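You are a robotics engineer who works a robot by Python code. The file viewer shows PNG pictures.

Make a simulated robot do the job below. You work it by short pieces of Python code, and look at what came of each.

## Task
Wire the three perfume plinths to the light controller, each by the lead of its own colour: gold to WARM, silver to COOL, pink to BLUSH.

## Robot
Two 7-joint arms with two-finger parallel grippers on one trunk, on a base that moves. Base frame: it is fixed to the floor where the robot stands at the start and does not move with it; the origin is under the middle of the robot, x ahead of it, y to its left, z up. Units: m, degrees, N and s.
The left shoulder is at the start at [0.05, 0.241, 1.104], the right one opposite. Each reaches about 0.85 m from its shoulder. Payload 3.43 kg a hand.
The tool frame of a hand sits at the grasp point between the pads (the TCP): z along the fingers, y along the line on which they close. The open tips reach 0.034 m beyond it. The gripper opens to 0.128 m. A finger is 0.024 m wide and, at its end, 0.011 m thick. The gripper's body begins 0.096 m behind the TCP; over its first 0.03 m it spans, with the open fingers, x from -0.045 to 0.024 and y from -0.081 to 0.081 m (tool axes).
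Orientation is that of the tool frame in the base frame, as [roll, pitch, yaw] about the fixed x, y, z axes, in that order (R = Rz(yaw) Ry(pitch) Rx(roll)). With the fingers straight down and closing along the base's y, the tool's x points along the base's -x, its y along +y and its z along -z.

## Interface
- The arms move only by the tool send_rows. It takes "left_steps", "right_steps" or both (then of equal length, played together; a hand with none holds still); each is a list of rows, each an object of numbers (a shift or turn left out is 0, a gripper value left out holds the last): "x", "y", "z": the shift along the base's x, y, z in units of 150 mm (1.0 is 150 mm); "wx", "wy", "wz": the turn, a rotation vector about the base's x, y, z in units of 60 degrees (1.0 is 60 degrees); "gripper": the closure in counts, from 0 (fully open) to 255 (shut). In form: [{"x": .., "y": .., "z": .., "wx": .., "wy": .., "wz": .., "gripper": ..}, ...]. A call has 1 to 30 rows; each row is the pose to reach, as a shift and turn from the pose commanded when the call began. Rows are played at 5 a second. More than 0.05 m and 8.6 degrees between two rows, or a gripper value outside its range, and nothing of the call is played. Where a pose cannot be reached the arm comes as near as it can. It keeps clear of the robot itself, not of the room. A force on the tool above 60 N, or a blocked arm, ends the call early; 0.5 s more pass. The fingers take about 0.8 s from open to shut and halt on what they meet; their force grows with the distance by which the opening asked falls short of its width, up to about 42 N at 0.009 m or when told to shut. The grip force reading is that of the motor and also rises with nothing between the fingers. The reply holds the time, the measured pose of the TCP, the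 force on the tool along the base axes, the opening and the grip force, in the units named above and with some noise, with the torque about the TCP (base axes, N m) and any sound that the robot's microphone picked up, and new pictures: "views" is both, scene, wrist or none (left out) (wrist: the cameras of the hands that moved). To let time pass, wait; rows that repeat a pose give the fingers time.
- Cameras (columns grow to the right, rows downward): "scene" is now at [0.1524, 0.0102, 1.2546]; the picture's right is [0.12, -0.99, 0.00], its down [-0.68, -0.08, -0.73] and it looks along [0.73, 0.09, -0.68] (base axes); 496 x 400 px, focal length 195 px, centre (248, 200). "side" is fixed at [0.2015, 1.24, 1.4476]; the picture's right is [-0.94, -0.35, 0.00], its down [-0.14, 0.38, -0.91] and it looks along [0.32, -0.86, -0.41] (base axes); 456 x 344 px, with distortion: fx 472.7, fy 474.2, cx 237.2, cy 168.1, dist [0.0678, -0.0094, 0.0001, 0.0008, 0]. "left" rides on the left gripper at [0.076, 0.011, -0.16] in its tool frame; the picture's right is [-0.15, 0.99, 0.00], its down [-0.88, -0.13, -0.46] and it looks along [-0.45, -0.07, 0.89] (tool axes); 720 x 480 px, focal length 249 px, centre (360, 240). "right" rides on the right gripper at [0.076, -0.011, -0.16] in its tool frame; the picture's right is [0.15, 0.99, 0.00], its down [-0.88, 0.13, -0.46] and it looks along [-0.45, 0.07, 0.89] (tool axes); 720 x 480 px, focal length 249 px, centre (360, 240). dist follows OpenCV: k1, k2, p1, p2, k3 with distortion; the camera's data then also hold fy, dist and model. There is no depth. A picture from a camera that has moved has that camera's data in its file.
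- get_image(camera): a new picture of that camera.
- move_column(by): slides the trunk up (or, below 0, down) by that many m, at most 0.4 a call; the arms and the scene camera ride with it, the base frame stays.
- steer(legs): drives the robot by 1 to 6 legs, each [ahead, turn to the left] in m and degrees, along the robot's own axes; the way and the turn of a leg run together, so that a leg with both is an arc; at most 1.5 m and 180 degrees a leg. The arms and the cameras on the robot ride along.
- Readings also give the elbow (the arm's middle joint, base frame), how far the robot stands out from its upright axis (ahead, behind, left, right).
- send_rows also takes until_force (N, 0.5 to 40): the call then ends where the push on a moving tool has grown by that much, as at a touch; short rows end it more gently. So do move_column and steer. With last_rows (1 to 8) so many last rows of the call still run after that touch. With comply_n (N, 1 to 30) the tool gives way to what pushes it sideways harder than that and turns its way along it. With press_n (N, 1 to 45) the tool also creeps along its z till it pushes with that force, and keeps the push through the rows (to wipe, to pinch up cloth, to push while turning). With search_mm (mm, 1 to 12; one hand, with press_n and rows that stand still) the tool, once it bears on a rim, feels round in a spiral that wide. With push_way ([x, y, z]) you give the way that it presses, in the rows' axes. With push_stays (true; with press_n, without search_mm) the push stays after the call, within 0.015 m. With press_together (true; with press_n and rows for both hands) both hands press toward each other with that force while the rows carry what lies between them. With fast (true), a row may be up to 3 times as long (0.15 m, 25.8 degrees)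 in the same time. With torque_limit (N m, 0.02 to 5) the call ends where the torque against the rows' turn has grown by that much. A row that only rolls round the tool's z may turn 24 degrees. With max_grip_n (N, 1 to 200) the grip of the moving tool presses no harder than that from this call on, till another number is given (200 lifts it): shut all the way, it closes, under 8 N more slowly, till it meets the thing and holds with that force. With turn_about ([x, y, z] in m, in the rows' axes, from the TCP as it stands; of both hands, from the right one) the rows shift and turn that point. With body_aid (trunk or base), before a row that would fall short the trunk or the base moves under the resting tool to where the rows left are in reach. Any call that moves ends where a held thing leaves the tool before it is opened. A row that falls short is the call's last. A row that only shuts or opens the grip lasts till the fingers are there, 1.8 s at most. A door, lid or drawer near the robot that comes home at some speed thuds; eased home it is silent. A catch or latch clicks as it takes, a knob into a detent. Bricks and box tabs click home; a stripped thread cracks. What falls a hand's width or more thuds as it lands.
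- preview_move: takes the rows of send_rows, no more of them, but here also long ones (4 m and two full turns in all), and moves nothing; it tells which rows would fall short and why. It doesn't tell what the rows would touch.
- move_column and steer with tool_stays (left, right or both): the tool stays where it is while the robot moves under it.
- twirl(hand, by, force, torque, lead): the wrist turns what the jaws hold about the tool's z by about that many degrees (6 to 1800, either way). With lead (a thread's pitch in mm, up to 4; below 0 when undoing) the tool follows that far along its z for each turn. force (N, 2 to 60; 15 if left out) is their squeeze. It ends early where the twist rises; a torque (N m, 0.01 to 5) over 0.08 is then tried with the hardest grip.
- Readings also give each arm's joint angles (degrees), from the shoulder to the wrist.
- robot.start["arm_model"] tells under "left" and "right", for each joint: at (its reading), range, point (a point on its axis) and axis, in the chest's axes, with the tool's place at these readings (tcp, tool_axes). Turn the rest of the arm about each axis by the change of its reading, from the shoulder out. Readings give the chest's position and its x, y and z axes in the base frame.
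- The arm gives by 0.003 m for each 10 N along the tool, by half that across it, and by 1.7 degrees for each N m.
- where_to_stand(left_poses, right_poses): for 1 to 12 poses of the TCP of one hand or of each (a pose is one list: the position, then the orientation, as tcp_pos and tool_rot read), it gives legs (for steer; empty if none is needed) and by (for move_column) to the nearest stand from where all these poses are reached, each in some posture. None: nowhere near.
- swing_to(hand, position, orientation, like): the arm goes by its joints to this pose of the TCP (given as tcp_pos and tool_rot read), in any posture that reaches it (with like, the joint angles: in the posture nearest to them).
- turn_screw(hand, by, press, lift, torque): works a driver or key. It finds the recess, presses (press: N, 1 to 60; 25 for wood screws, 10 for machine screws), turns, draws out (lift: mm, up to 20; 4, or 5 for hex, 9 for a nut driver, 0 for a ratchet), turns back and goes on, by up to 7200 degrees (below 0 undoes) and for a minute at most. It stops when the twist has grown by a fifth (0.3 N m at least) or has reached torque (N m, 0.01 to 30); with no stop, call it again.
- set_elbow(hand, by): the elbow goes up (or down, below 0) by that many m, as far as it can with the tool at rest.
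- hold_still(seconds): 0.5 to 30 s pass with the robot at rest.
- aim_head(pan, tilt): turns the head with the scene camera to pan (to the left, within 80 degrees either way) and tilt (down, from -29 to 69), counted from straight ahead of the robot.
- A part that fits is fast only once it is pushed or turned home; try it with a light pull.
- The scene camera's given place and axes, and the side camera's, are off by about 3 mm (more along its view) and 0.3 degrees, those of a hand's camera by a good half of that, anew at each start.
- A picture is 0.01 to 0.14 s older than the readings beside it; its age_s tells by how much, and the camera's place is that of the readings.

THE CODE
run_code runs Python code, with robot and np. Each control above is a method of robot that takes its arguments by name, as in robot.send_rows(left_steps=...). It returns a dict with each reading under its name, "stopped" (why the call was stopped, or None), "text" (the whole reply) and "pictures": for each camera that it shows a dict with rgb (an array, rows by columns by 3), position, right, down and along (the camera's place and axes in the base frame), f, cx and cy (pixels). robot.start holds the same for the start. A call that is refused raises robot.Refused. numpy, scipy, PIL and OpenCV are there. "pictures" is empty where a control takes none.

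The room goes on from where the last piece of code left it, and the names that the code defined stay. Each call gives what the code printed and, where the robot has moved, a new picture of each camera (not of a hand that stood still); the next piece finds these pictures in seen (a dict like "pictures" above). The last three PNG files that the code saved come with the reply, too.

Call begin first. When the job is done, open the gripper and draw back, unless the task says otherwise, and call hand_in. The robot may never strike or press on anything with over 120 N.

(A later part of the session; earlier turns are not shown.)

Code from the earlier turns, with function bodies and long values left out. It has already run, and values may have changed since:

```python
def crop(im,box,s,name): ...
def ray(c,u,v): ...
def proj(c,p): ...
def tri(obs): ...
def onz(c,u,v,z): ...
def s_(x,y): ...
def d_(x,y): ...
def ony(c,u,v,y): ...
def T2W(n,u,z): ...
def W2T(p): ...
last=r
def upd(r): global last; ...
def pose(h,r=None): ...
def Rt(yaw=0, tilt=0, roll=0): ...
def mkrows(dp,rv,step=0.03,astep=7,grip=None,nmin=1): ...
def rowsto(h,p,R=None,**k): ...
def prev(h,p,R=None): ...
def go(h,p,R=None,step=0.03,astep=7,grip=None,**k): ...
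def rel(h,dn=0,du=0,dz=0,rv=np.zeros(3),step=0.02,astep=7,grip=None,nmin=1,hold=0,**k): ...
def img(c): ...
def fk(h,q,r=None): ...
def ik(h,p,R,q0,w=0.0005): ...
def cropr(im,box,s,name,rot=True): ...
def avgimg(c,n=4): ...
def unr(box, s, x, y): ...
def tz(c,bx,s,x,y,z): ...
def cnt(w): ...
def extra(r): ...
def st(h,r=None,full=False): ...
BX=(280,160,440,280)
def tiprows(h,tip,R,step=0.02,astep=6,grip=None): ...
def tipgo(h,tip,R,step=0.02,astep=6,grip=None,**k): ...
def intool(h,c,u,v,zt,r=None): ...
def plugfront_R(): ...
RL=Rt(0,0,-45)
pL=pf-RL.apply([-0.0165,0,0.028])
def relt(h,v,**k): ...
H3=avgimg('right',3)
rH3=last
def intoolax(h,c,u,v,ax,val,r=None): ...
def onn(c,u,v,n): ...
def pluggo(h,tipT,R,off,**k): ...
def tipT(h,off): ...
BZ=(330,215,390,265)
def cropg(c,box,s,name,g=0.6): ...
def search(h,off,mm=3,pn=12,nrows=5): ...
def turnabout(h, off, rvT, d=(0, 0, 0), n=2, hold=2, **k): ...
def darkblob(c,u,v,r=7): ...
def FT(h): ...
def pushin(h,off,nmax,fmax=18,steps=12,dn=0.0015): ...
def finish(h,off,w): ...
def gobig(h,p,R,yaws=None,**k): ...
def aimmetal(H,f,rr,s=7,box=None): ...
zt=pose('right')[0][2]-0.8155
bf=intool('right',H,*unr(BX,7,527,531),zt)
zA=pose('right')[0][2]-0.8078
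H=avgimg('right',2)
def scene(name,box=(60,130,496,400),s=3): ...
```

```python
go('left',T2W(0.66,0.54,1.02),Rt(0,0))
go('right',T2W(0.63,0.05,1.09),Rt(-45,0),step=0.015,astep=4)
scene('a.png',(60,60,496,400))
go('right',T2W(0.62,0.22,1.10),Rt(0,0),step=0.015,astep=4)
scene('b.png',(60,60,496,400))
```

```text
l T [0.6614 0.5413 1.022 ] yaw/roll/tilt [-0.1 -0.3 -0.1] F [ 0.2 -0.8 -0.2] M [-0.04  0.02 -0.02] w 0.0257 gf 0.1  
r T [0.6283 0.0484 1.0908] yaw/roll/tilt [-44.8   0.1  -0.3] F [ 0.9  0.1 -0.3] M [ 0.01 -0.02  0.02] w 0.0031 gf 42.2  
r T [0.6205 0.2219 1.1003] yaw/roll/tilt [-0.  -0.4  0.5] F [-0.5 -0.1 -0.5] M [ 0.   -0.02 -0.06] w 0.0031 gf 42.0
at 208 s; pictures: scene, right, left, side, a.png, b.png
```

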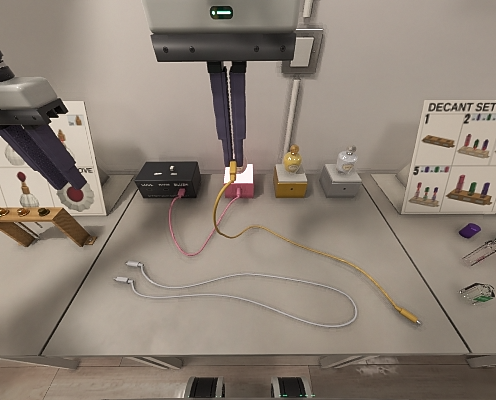

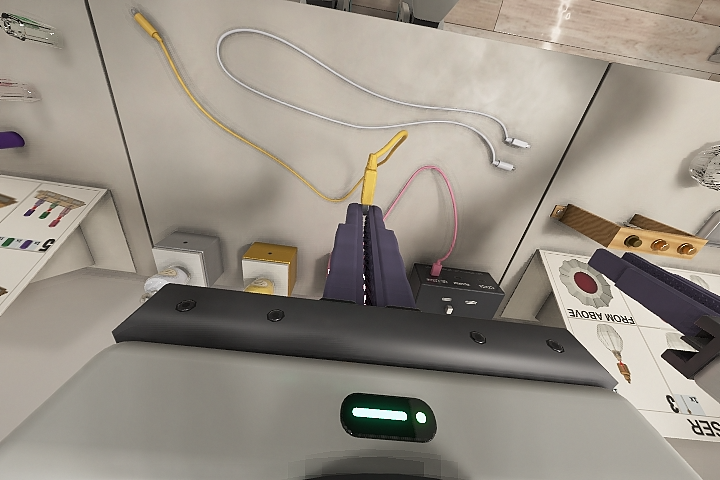

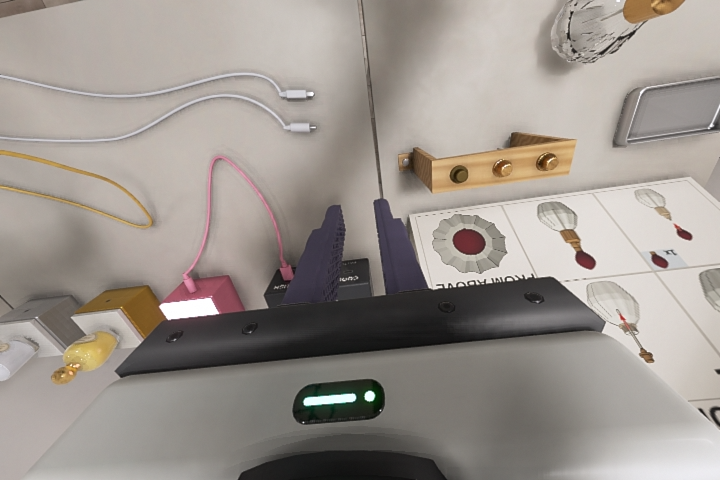

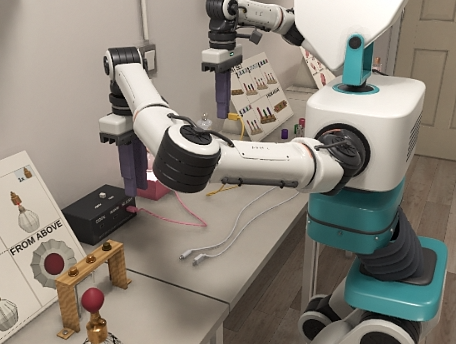

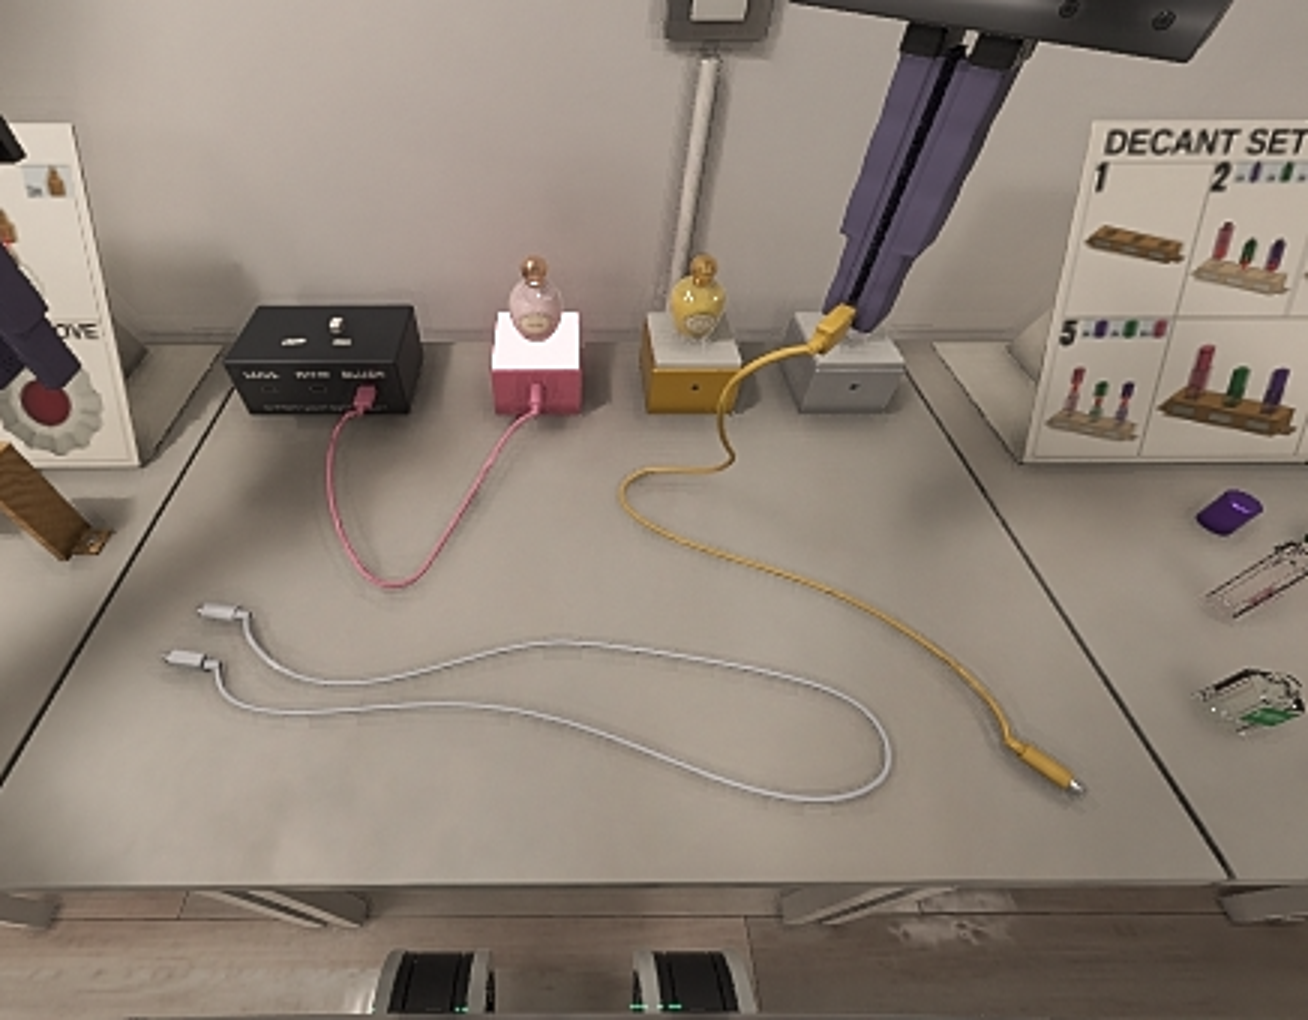

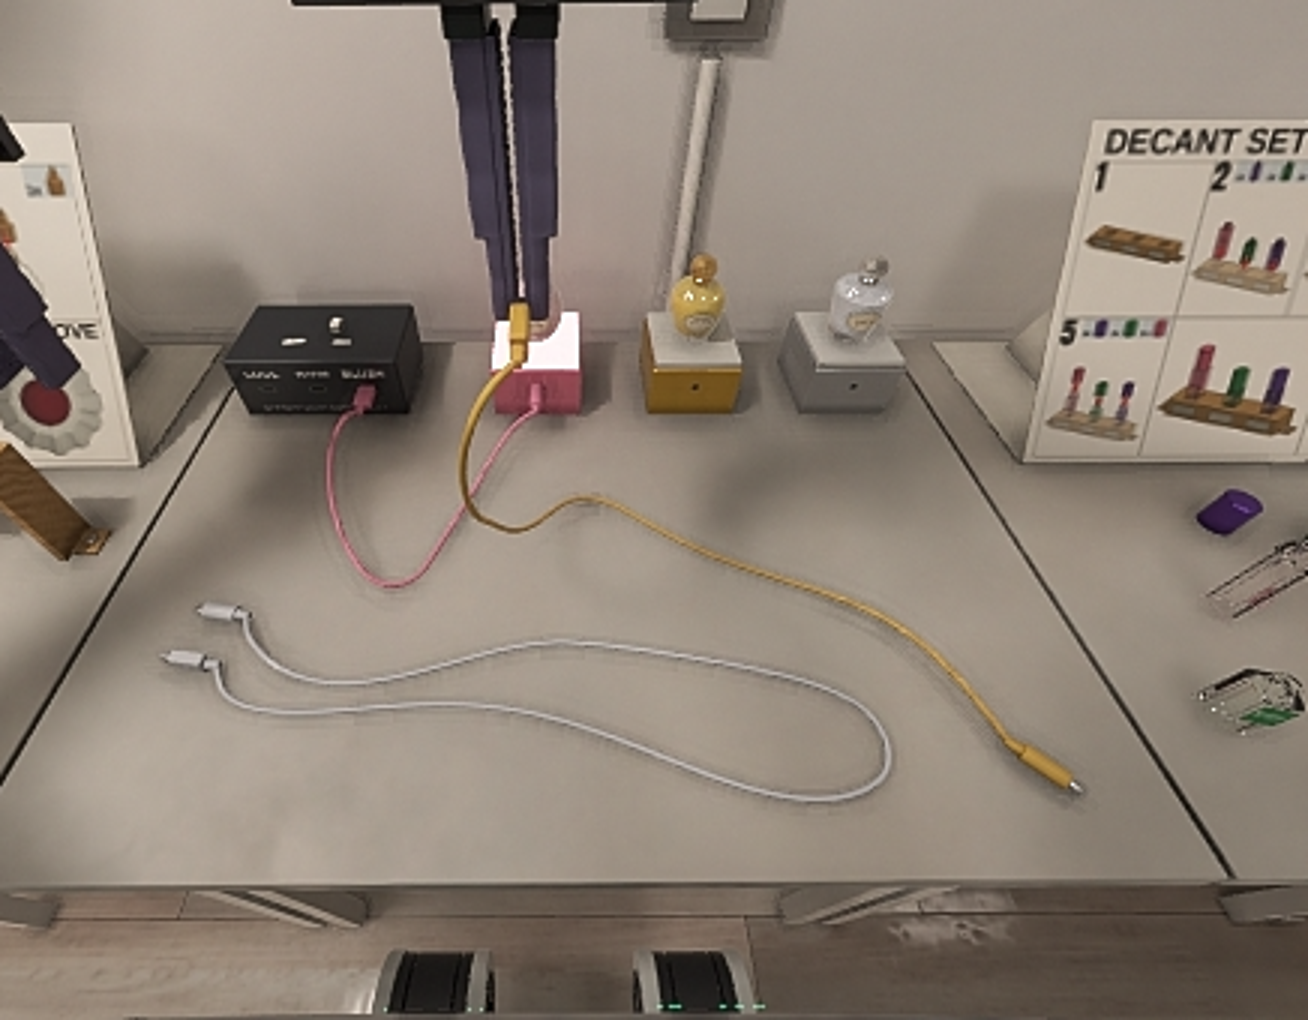

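```python
def handover_approach(tipA,xA,zA):
    global pL,RL
    tipgo('right',T2W(*tipA),Rt(0,0,45),step=0.015,astep=5)
    st('right',full=True)
    p,R=pose('right');pf=p+R.apply([xA,0,zA]);print('plug front',W2T(pf))
    RL=Rt(0,0,-45)
    pL=pf-RL.apply([-0.0168,-0.0012,0.0265])
    pre=pL-RL.apply([0,0,0.06])
    print(prev('left',pre,RL))
    go('left',pre,RL,grip=cnt(0.032))
    go('left',pL-RL.apply([0,0,0.025]),RL,step=0.015)
    st('left',full=True)
handover_approach((0.68,0.25,1.0),0.0133,zA)
H=avgimg('left',2);cropr(H['rgb'],BX,7,'a.png')
H2=avgimg('right',2);cropr(H2['rgb'],(280,140,440,260),7,'b.png')
```

```text
r T [0.6807 0.2257 1.0235] yaw/roll/tilt [-0.1 45.2 -0.3] F [-0.  -0.7 -0.7] M [-0.01  0.02 -0.01] w 0.0031 gf 41.8  
    tip [0.6806 0.2499 0.9995]
r T [0.6807 0.2257 1.0235] yaw/roll/tilt [-0.1 45.2 -0.3] F [-0.  -0.7 -0.7] M [-0.01  0.02 -0.01] w 0.0031 gf 41.8  q [  96.   34.  -79.   98.  -63.   62. -118.] elb [ 0.54 -0.2   1.12]
plug front [0.6673 0.245  1.0044]
every row is in reach
l T [0.6507 0.3099 1.0625] yaw/roll/tilt [  0.2 -44.7  -0.4] F [-0.4 -1.1 -1.1] M [ 0.04 -0.01  0.04] w 0.0317 gf 0.0  
l T [0.6486 0.2807 1.04  ] yaw/roll/tilt [ -0.3 -45.3   0. ] F [0.8 0.5 0.3] M [ 0.02 -0.02  0.03] w 0.0317 gf 0.1  
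l T [0.6486 0.2807 1.04  ] yaw/roll/tilt [ -0.3 -45.3   0. ] F [0.8 0.5 0.3] M [ 0.02 -0.02  0.03] w 0.0317 gf 0.1  q [ 106.   54.  -88.  108.  -50.   63. -128.] elb [0.47 0.68 1.15]
at 214 s; pictures: scene, right, left, side, a.png, b.png
```

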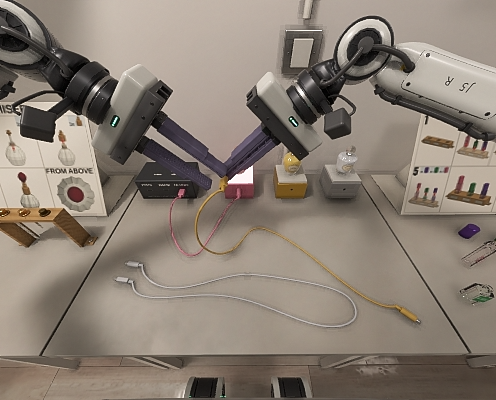

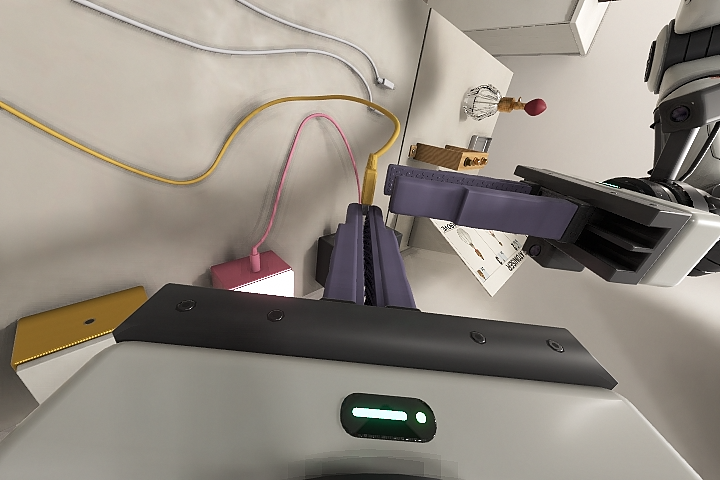

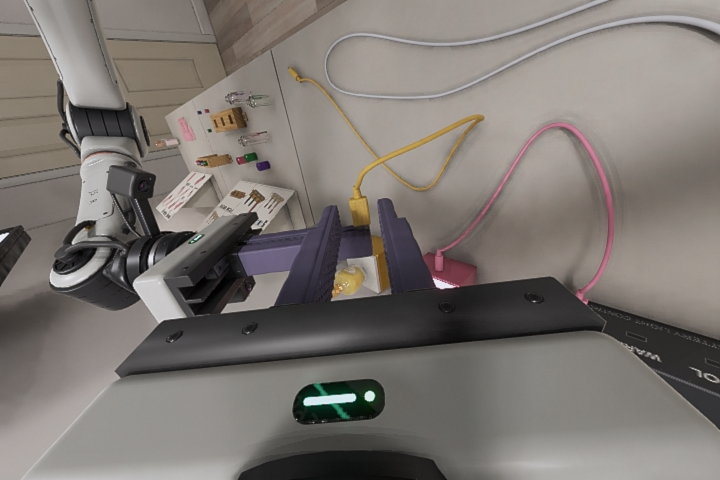

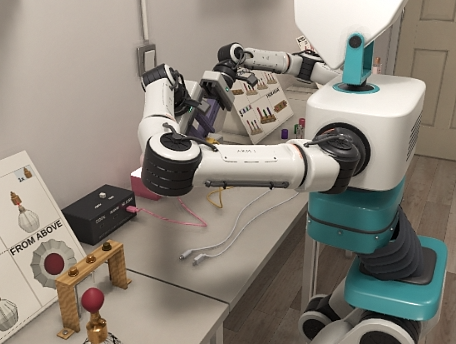

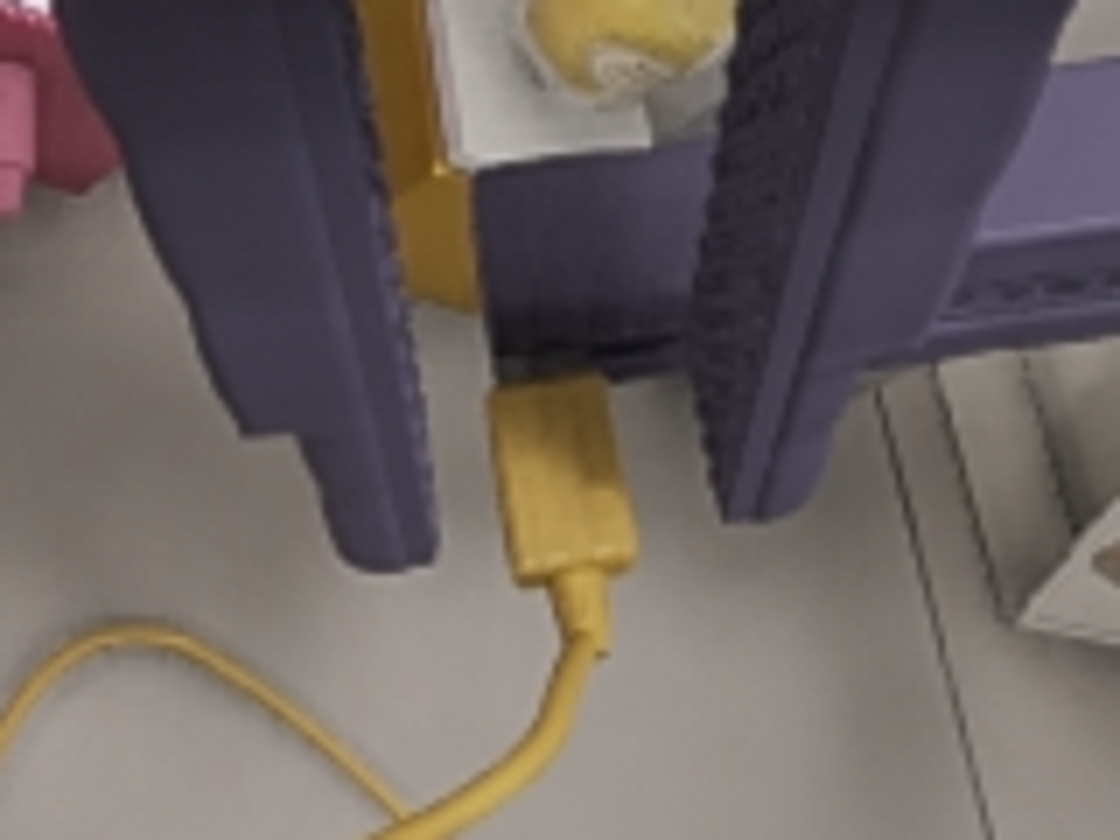

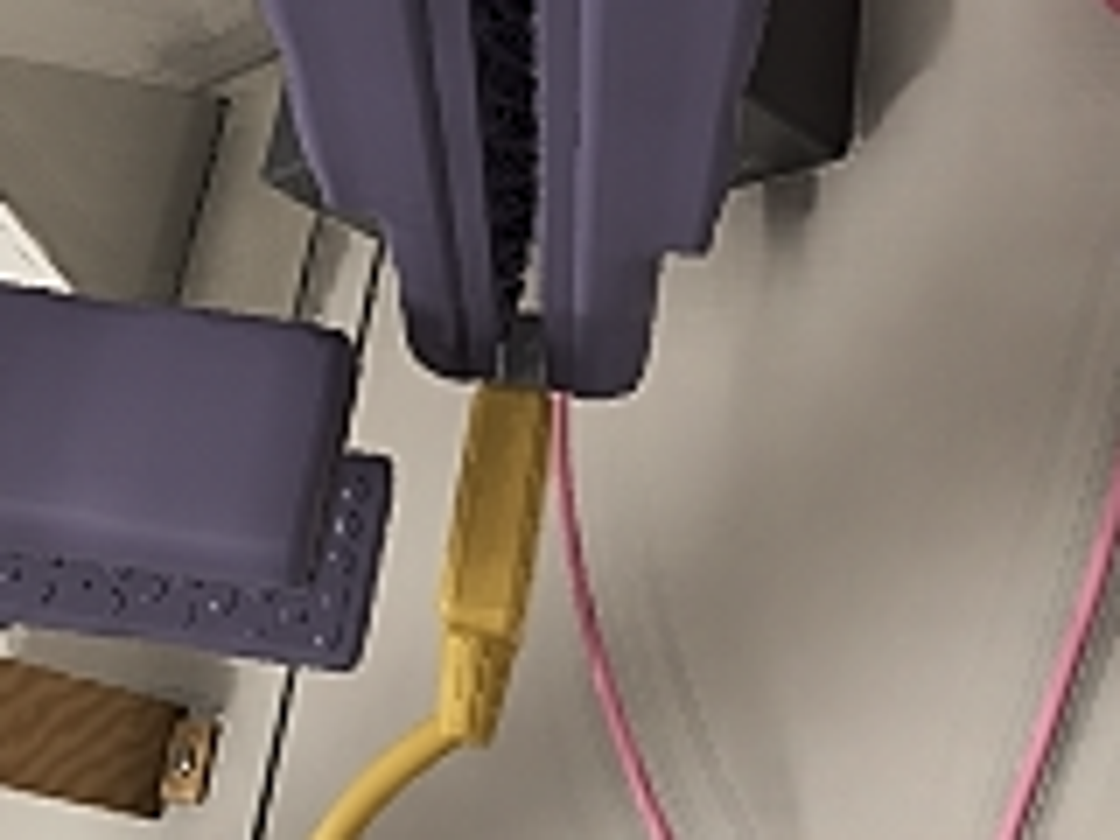

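```python
go('left',pL,RL,step=0.005,until_force=3)
H=avgimg('left',2);cropr(H['rgb'],BX,7,'a.png')
H2=avgimg('right',2);cropr(H2['rgb'],(280,140,440,260),7,'b.png')
p,R=pose('left');p2,R2=pose('right');print(R.inv().apply(p2+R2.apply([0.0133,0,zA])-p))
```

```text
l T [0.6501 0.2654 1.0231] yaw/roll/tilt [  0.2 -44.8   0. ] F [ 0.4  0.6 -0.3] M [0.01 0.03 0.01] w 0.0317 gf 0.1  
[-0.01631256 -0.00149543  0.02786648]
at 215 s; pictures: scene, left, side, a.png, b.png
```

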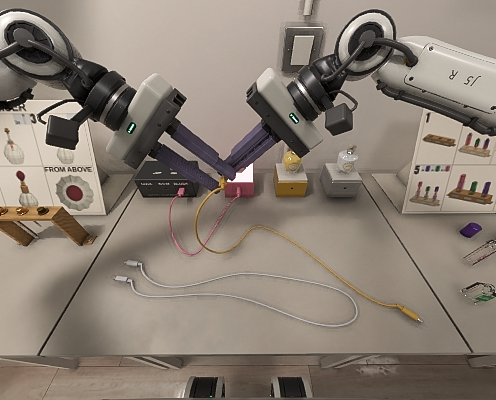

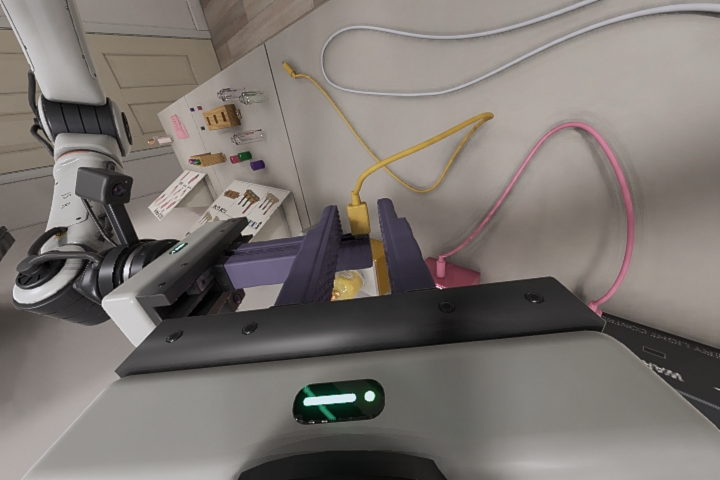

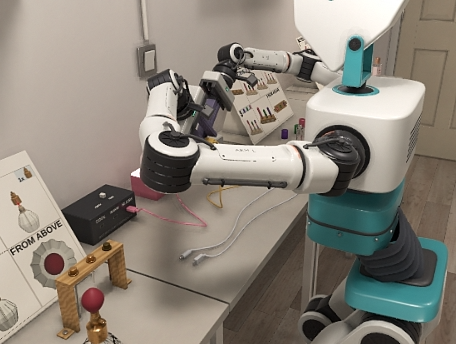

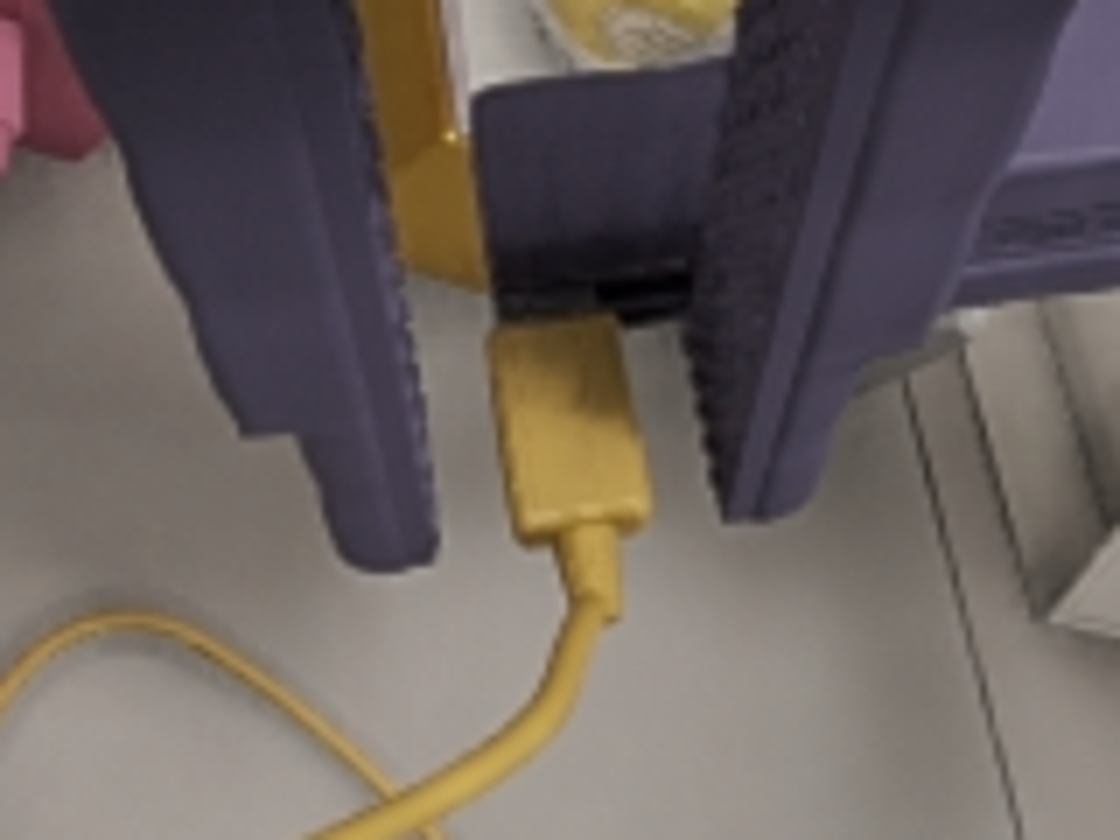

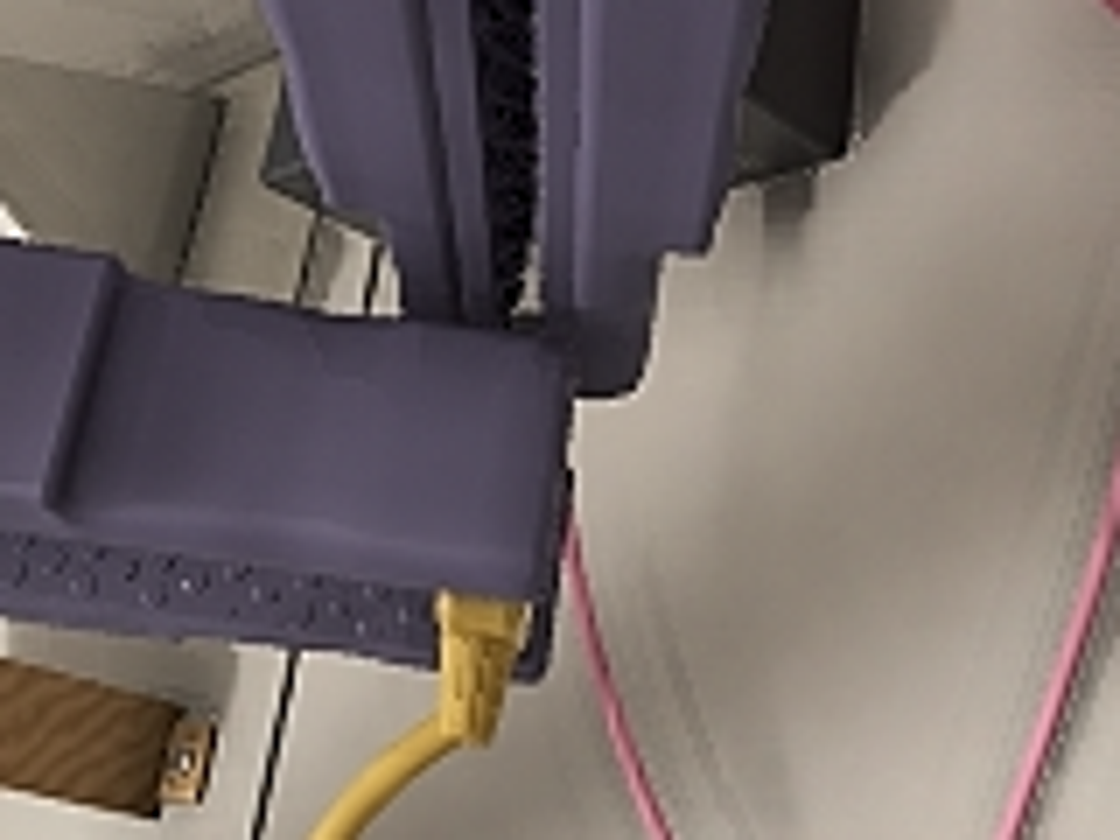

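```python
relt('left',[0.001,0.0,0.002])
rel('left',grip=255,hold=4,max_grip_n=200)
assert last['left_grip_width']>0.013
def handover_release():
    global H3,rH3,H
    rel('right',grip=cnt(0.03),hold=3)
    relt('right',[-0.015,0,-0.0],step=0.01)
    relt('right',[-0.04,0,-0.0],step=0.02,hold=1)
    H3=avgimg('right',3);cropr(H3['rgb'],(330,50,430,160),10,'b.png');rH3=last
    H=avgimg('left',3);cropr(H['rgb'],BX,7,'a.png')
handover_release()
```

```text
l T [0.6504 0.2619 1.0217] yaw/roll/tilt [  0.2 -44.8   0. ] F [-0.4  0.3 -0.1] M [-0.01  0.03  0.03] w 0.0317 gf 0.0  
l T [0.6504 0.262  1.0216] yaw/roll/tilt [  0.3 -44.8  -0. ] F [ 0.1  0.  -0.3] M [ 0.01  0.   -0.02] w 0.0149 gf 42.5  
r T [0.6799 0.2255 1.0233] yaw/roll/tilt [-0.1 45.2 -0.3] F [-0.2  0.3  0.1] M [ 0.01  0.   -0.01] w 0.0301 gf 0.1  
r T [0.6941 0.226  1.0229] yaw/roll/tilt [-0.2 45.2 -0.4] F [-0.1 -0.   0.5] M [-0.02 -0.03 -0.04] w 0.0301 gf 0.1  
r T [0.7337 0.2262 1.0251] yaw/roll/tilt [-0.2 45.2 -0.4] F [-0.2 -0.3  0.7] M [ 0.02  0.01 -0.03] w 0.0301 gf 0.0
at 221 s; pictures: scene, right, left, side, b.png, a.png
```

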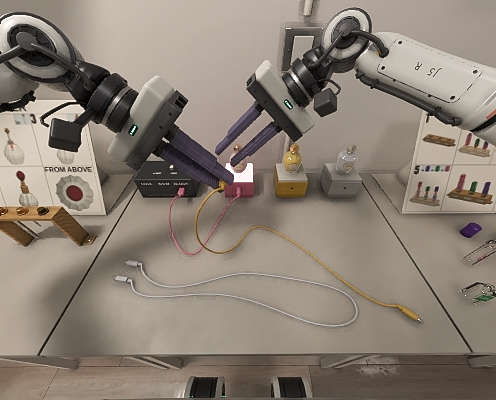

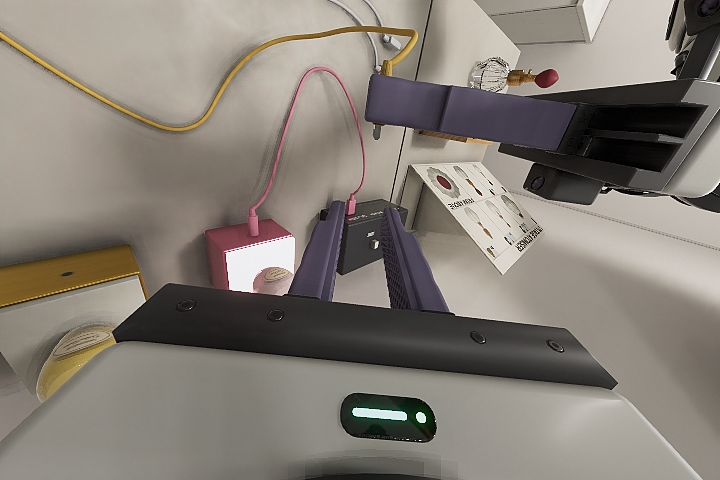

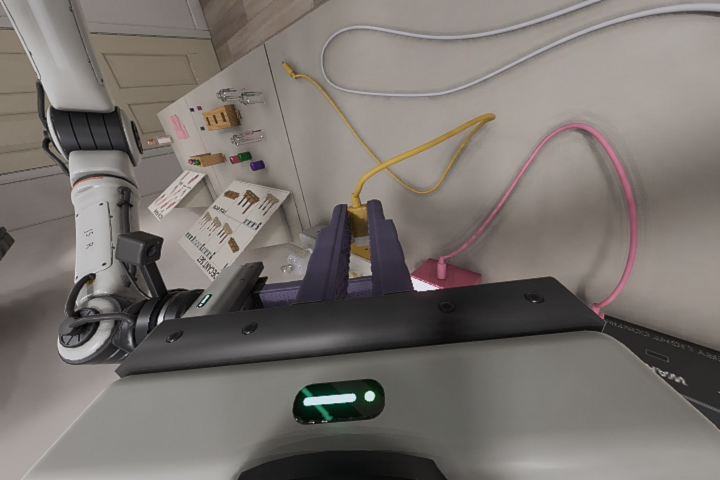

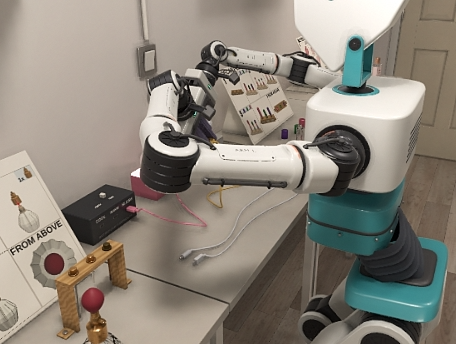

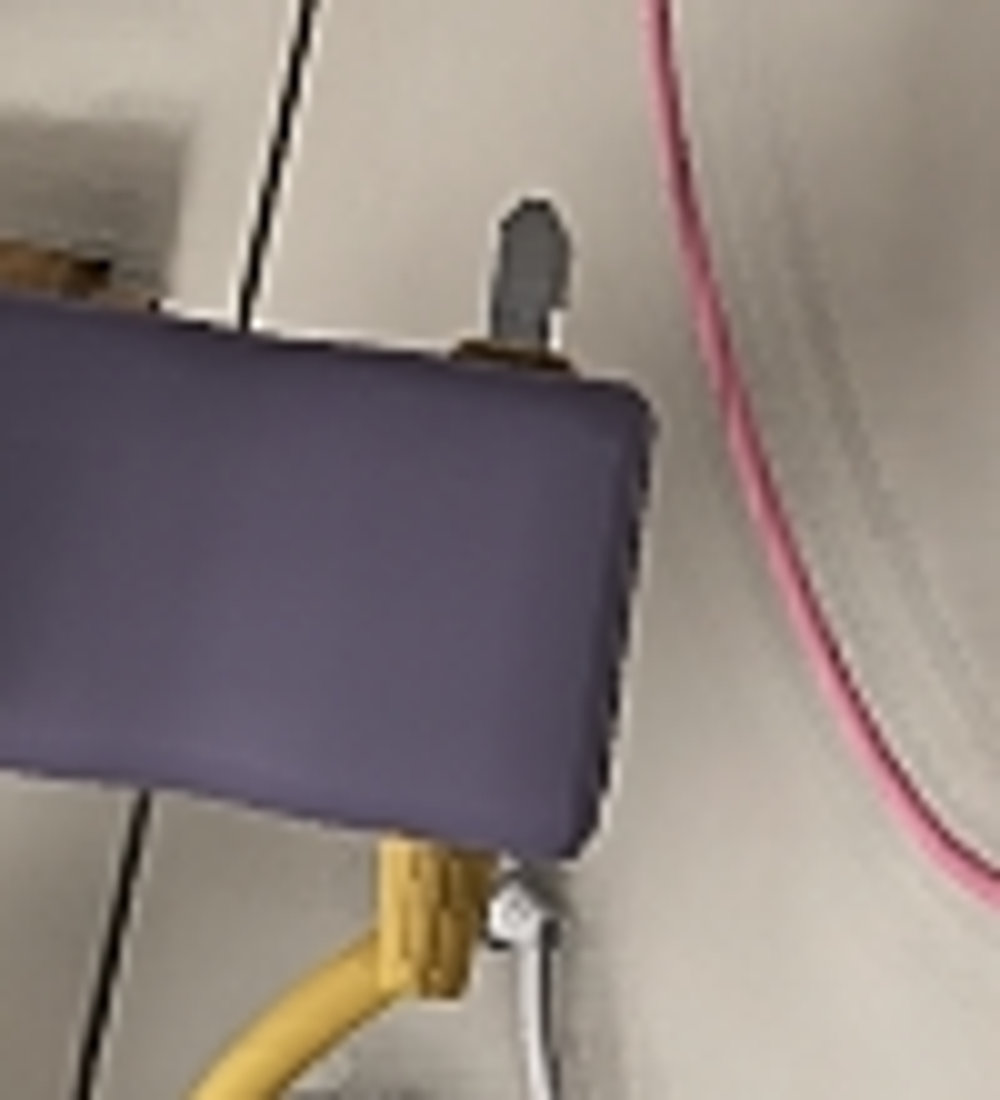

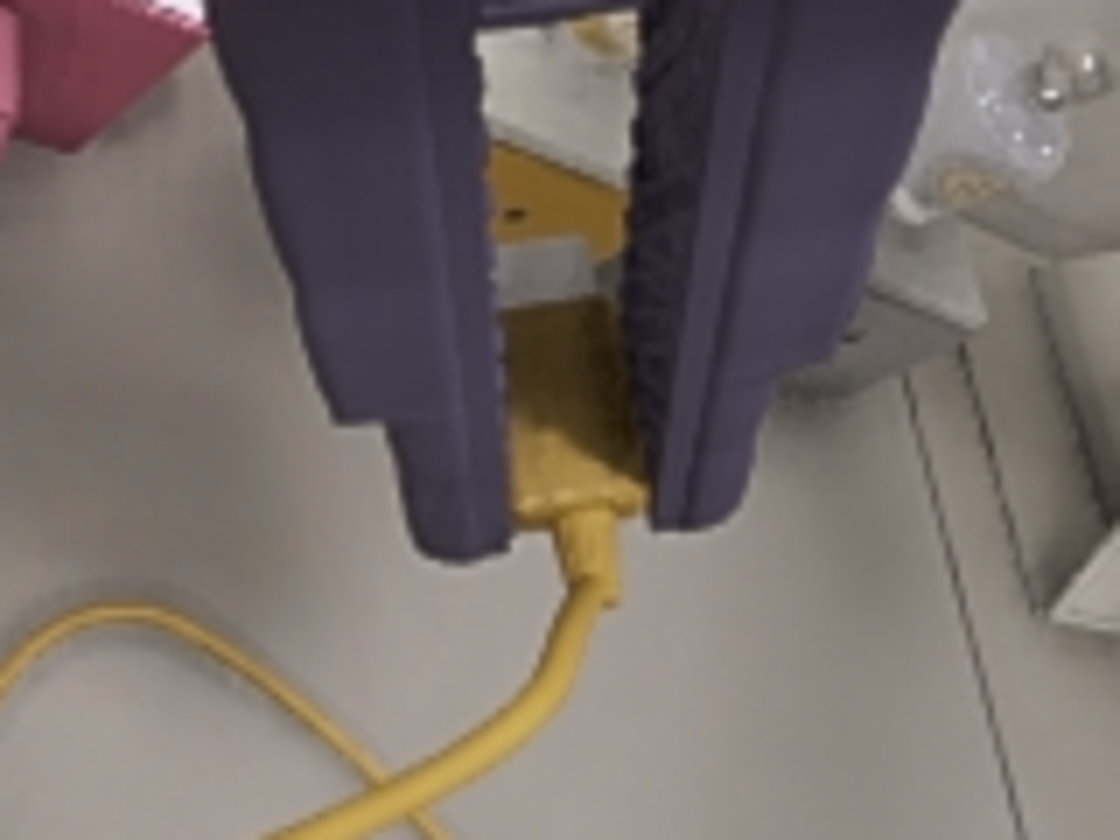

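```python
bb=(330,50,430,160)
def seat(tip,boot,f1,f2):
    t=intoolax('left',H3,*unr(bb,10,*tip),1,-0.003,rH3);b=intoolax('left',H3,*unr(bb,10,*boot),1,0,rH3)
    e1=intoolax('left',H3,*unr(bb,10,*f1),1,0.0074,rH3);e2=intoolax('left',H3,*unr(bb,10,*f2),1,0.0074,rH3)
    print(t,b,e1,e2)
    ez=(e1[2]+e2[2])/2
    return np.array([t[0]-e1[0]+(-0.0128+0.0003),0,t[2]-ez+0.033+0.0013]),np.degrees((t[2]-b[2])/(b[0]-t[0]))
offL,pitch=seat((540,198),(420,995),(658,425),(608,790));print(offL,pitch)
rel('right',dn=-0.0,du=-0.06,dz=0.03)
go('right',T2W(0.66,-0.02,1.02),Rt(0,0,0))
tipgo('left',T2W(0.66,0.36,0.98),Rt(0,0,0),step=0.015,astep=5)
scene('a.png',(60,60,496,400))
pluggo('left',(0.72,0.45,0.94),Rt(0,1),offL,step=0.015)
scene('b.png',(60,60,496,400))
```

```text
[-0.0235 -0.003   0.0238] [0.0226 0.     0.024 ] [-0.0108  0.0074  0.0338] [0.0111 0.0074 0.0337]
[-0.0252   0.       0.02435] -0.24857171155350094
r T [0.7347 0.1658 1.0528] yaw/roll/tilt [-0.2 45.1 -0.3] F [-0.2  0.2 -0.2] M [ 0.01 -0.01 -0.05] w 0.0301 gf 0.1  
r T [ 0.659  -0.0201  1.0224] yaw/roll/tilt [ 0.1  0.1 -0. ] F [-0.6 -0.6 -0.7] M [0.02 0.   0.  ] w 0.0301 gf 0.1  
l T [0.66   0.3613 1.013 ] yaw/roll/tilt [ 0.1 -0.4  0.5] F [ 0.1 -0.4  0.5] M [ 0.02  0.01 -0.02] w 0.0146 gf 41.7  
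    tip [0.6603 0.3611 0.979 ]
l T [0.6942 0.4494 0.9641] yaw/roll/tilt [0.1 0.  0.7] F [ 0.8  0.1 -0.7] M [0.01 0.02 0.  ] w 0.0146 gf 41.8
at 228 s; pictures: scene, right, left, side, a.png, b.png
```

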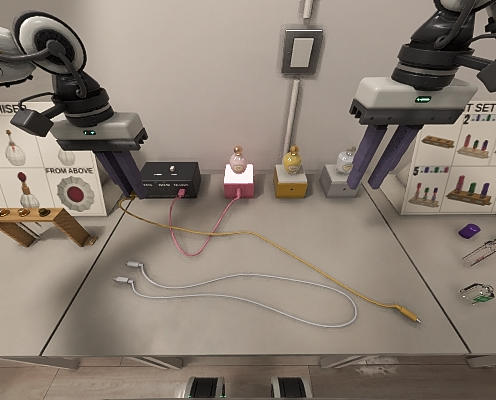

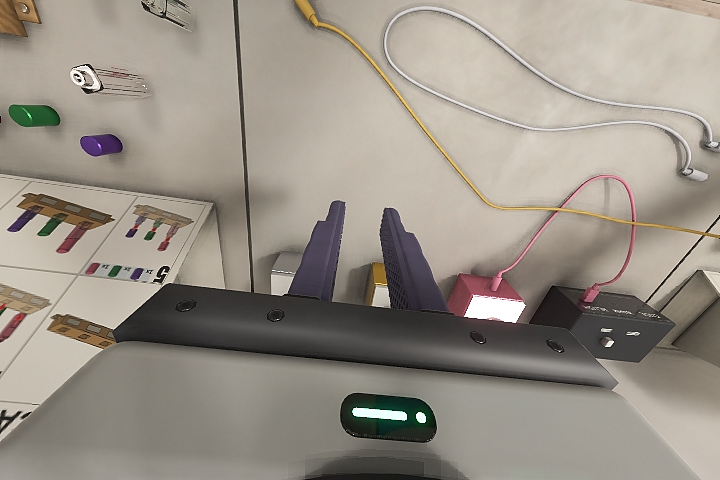

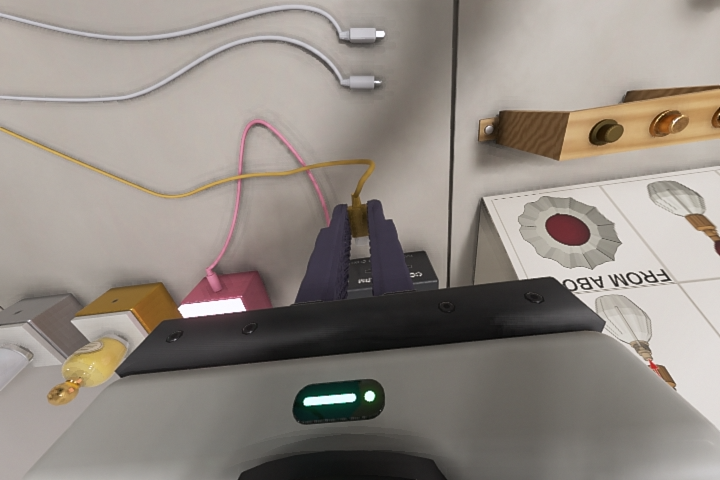

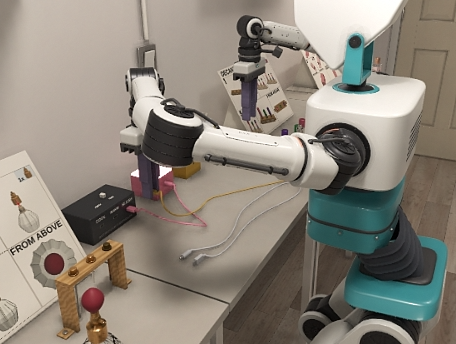

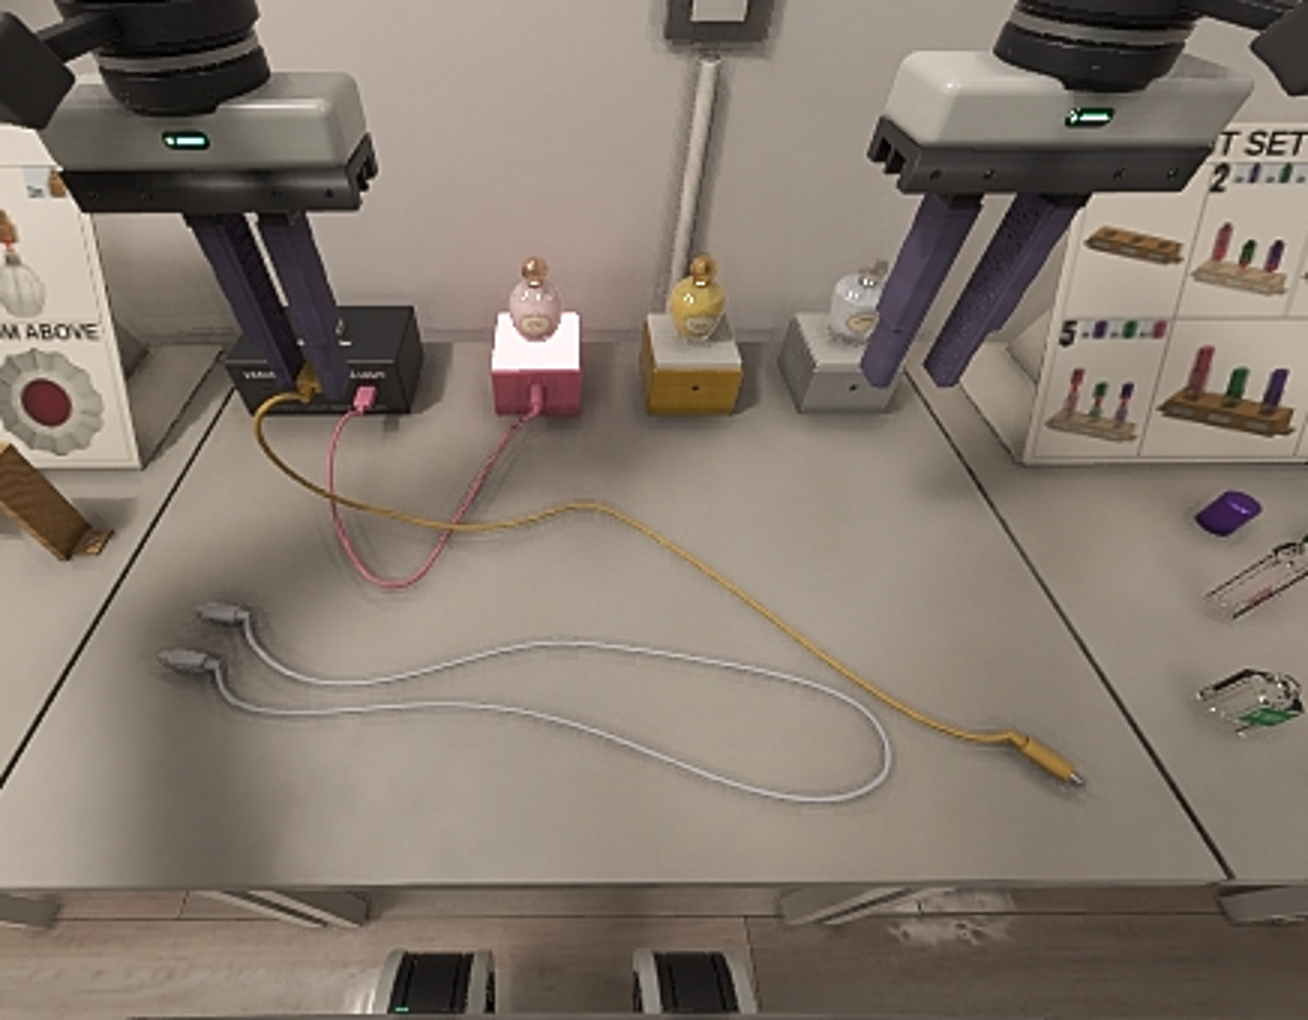

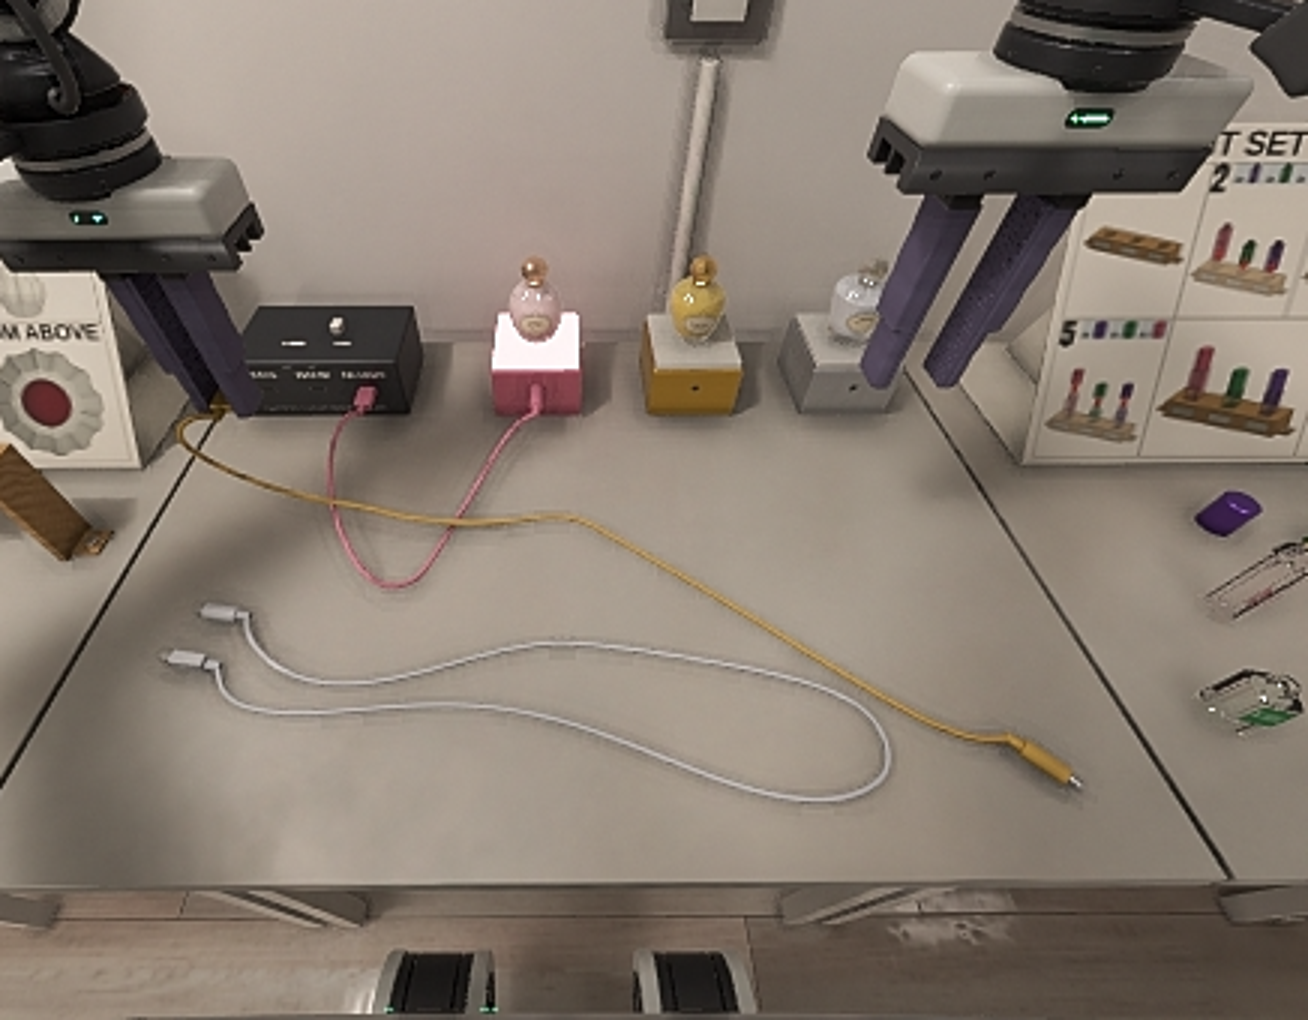

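```python
RU=Rt(0,0.3)
pluggo('left',(0.775,0.452,0.86),RU,offL,step=0.015)
pluggo('left',(0.797,0.4485,0.8403),RU,offL,step=0.008)
pluggo('left',(0.811,0.4485,0.8403),RU,offL,step=0.003,until_force=2);print(tipT('left',offL))
H=avgimg('left',4);cropg(H,BZ,18,'a.png')
```

```text
l T [0.7474 0.4526 0.8844] yaw/roll/tilt [-0.1 -0.   0.6] F [-1.3 -0.3 -0.1] M [ 0.03  0.01 -0.04] w 0.0146 gf 41.9  
l T [0.7743 0.4482 0.8648] yaw/roll/tilt [0.1 0.  0. ] F [-0.6  0.1  0.4] M [ 0.03  0.02 -0.01] w 0.0146 gf 41.7  
l T [0.7838 0.4463 0.8644] yaw/roll/tilt [-0.4  0.1  0.4] F [-1.4  0.7 -0.3] M [-0.    0.02  0.04] w 0.0146 gf 41.7  
[0.8092 0.4461 0.8402]
at 232 s; pictures: scene, left, side, a.png
```

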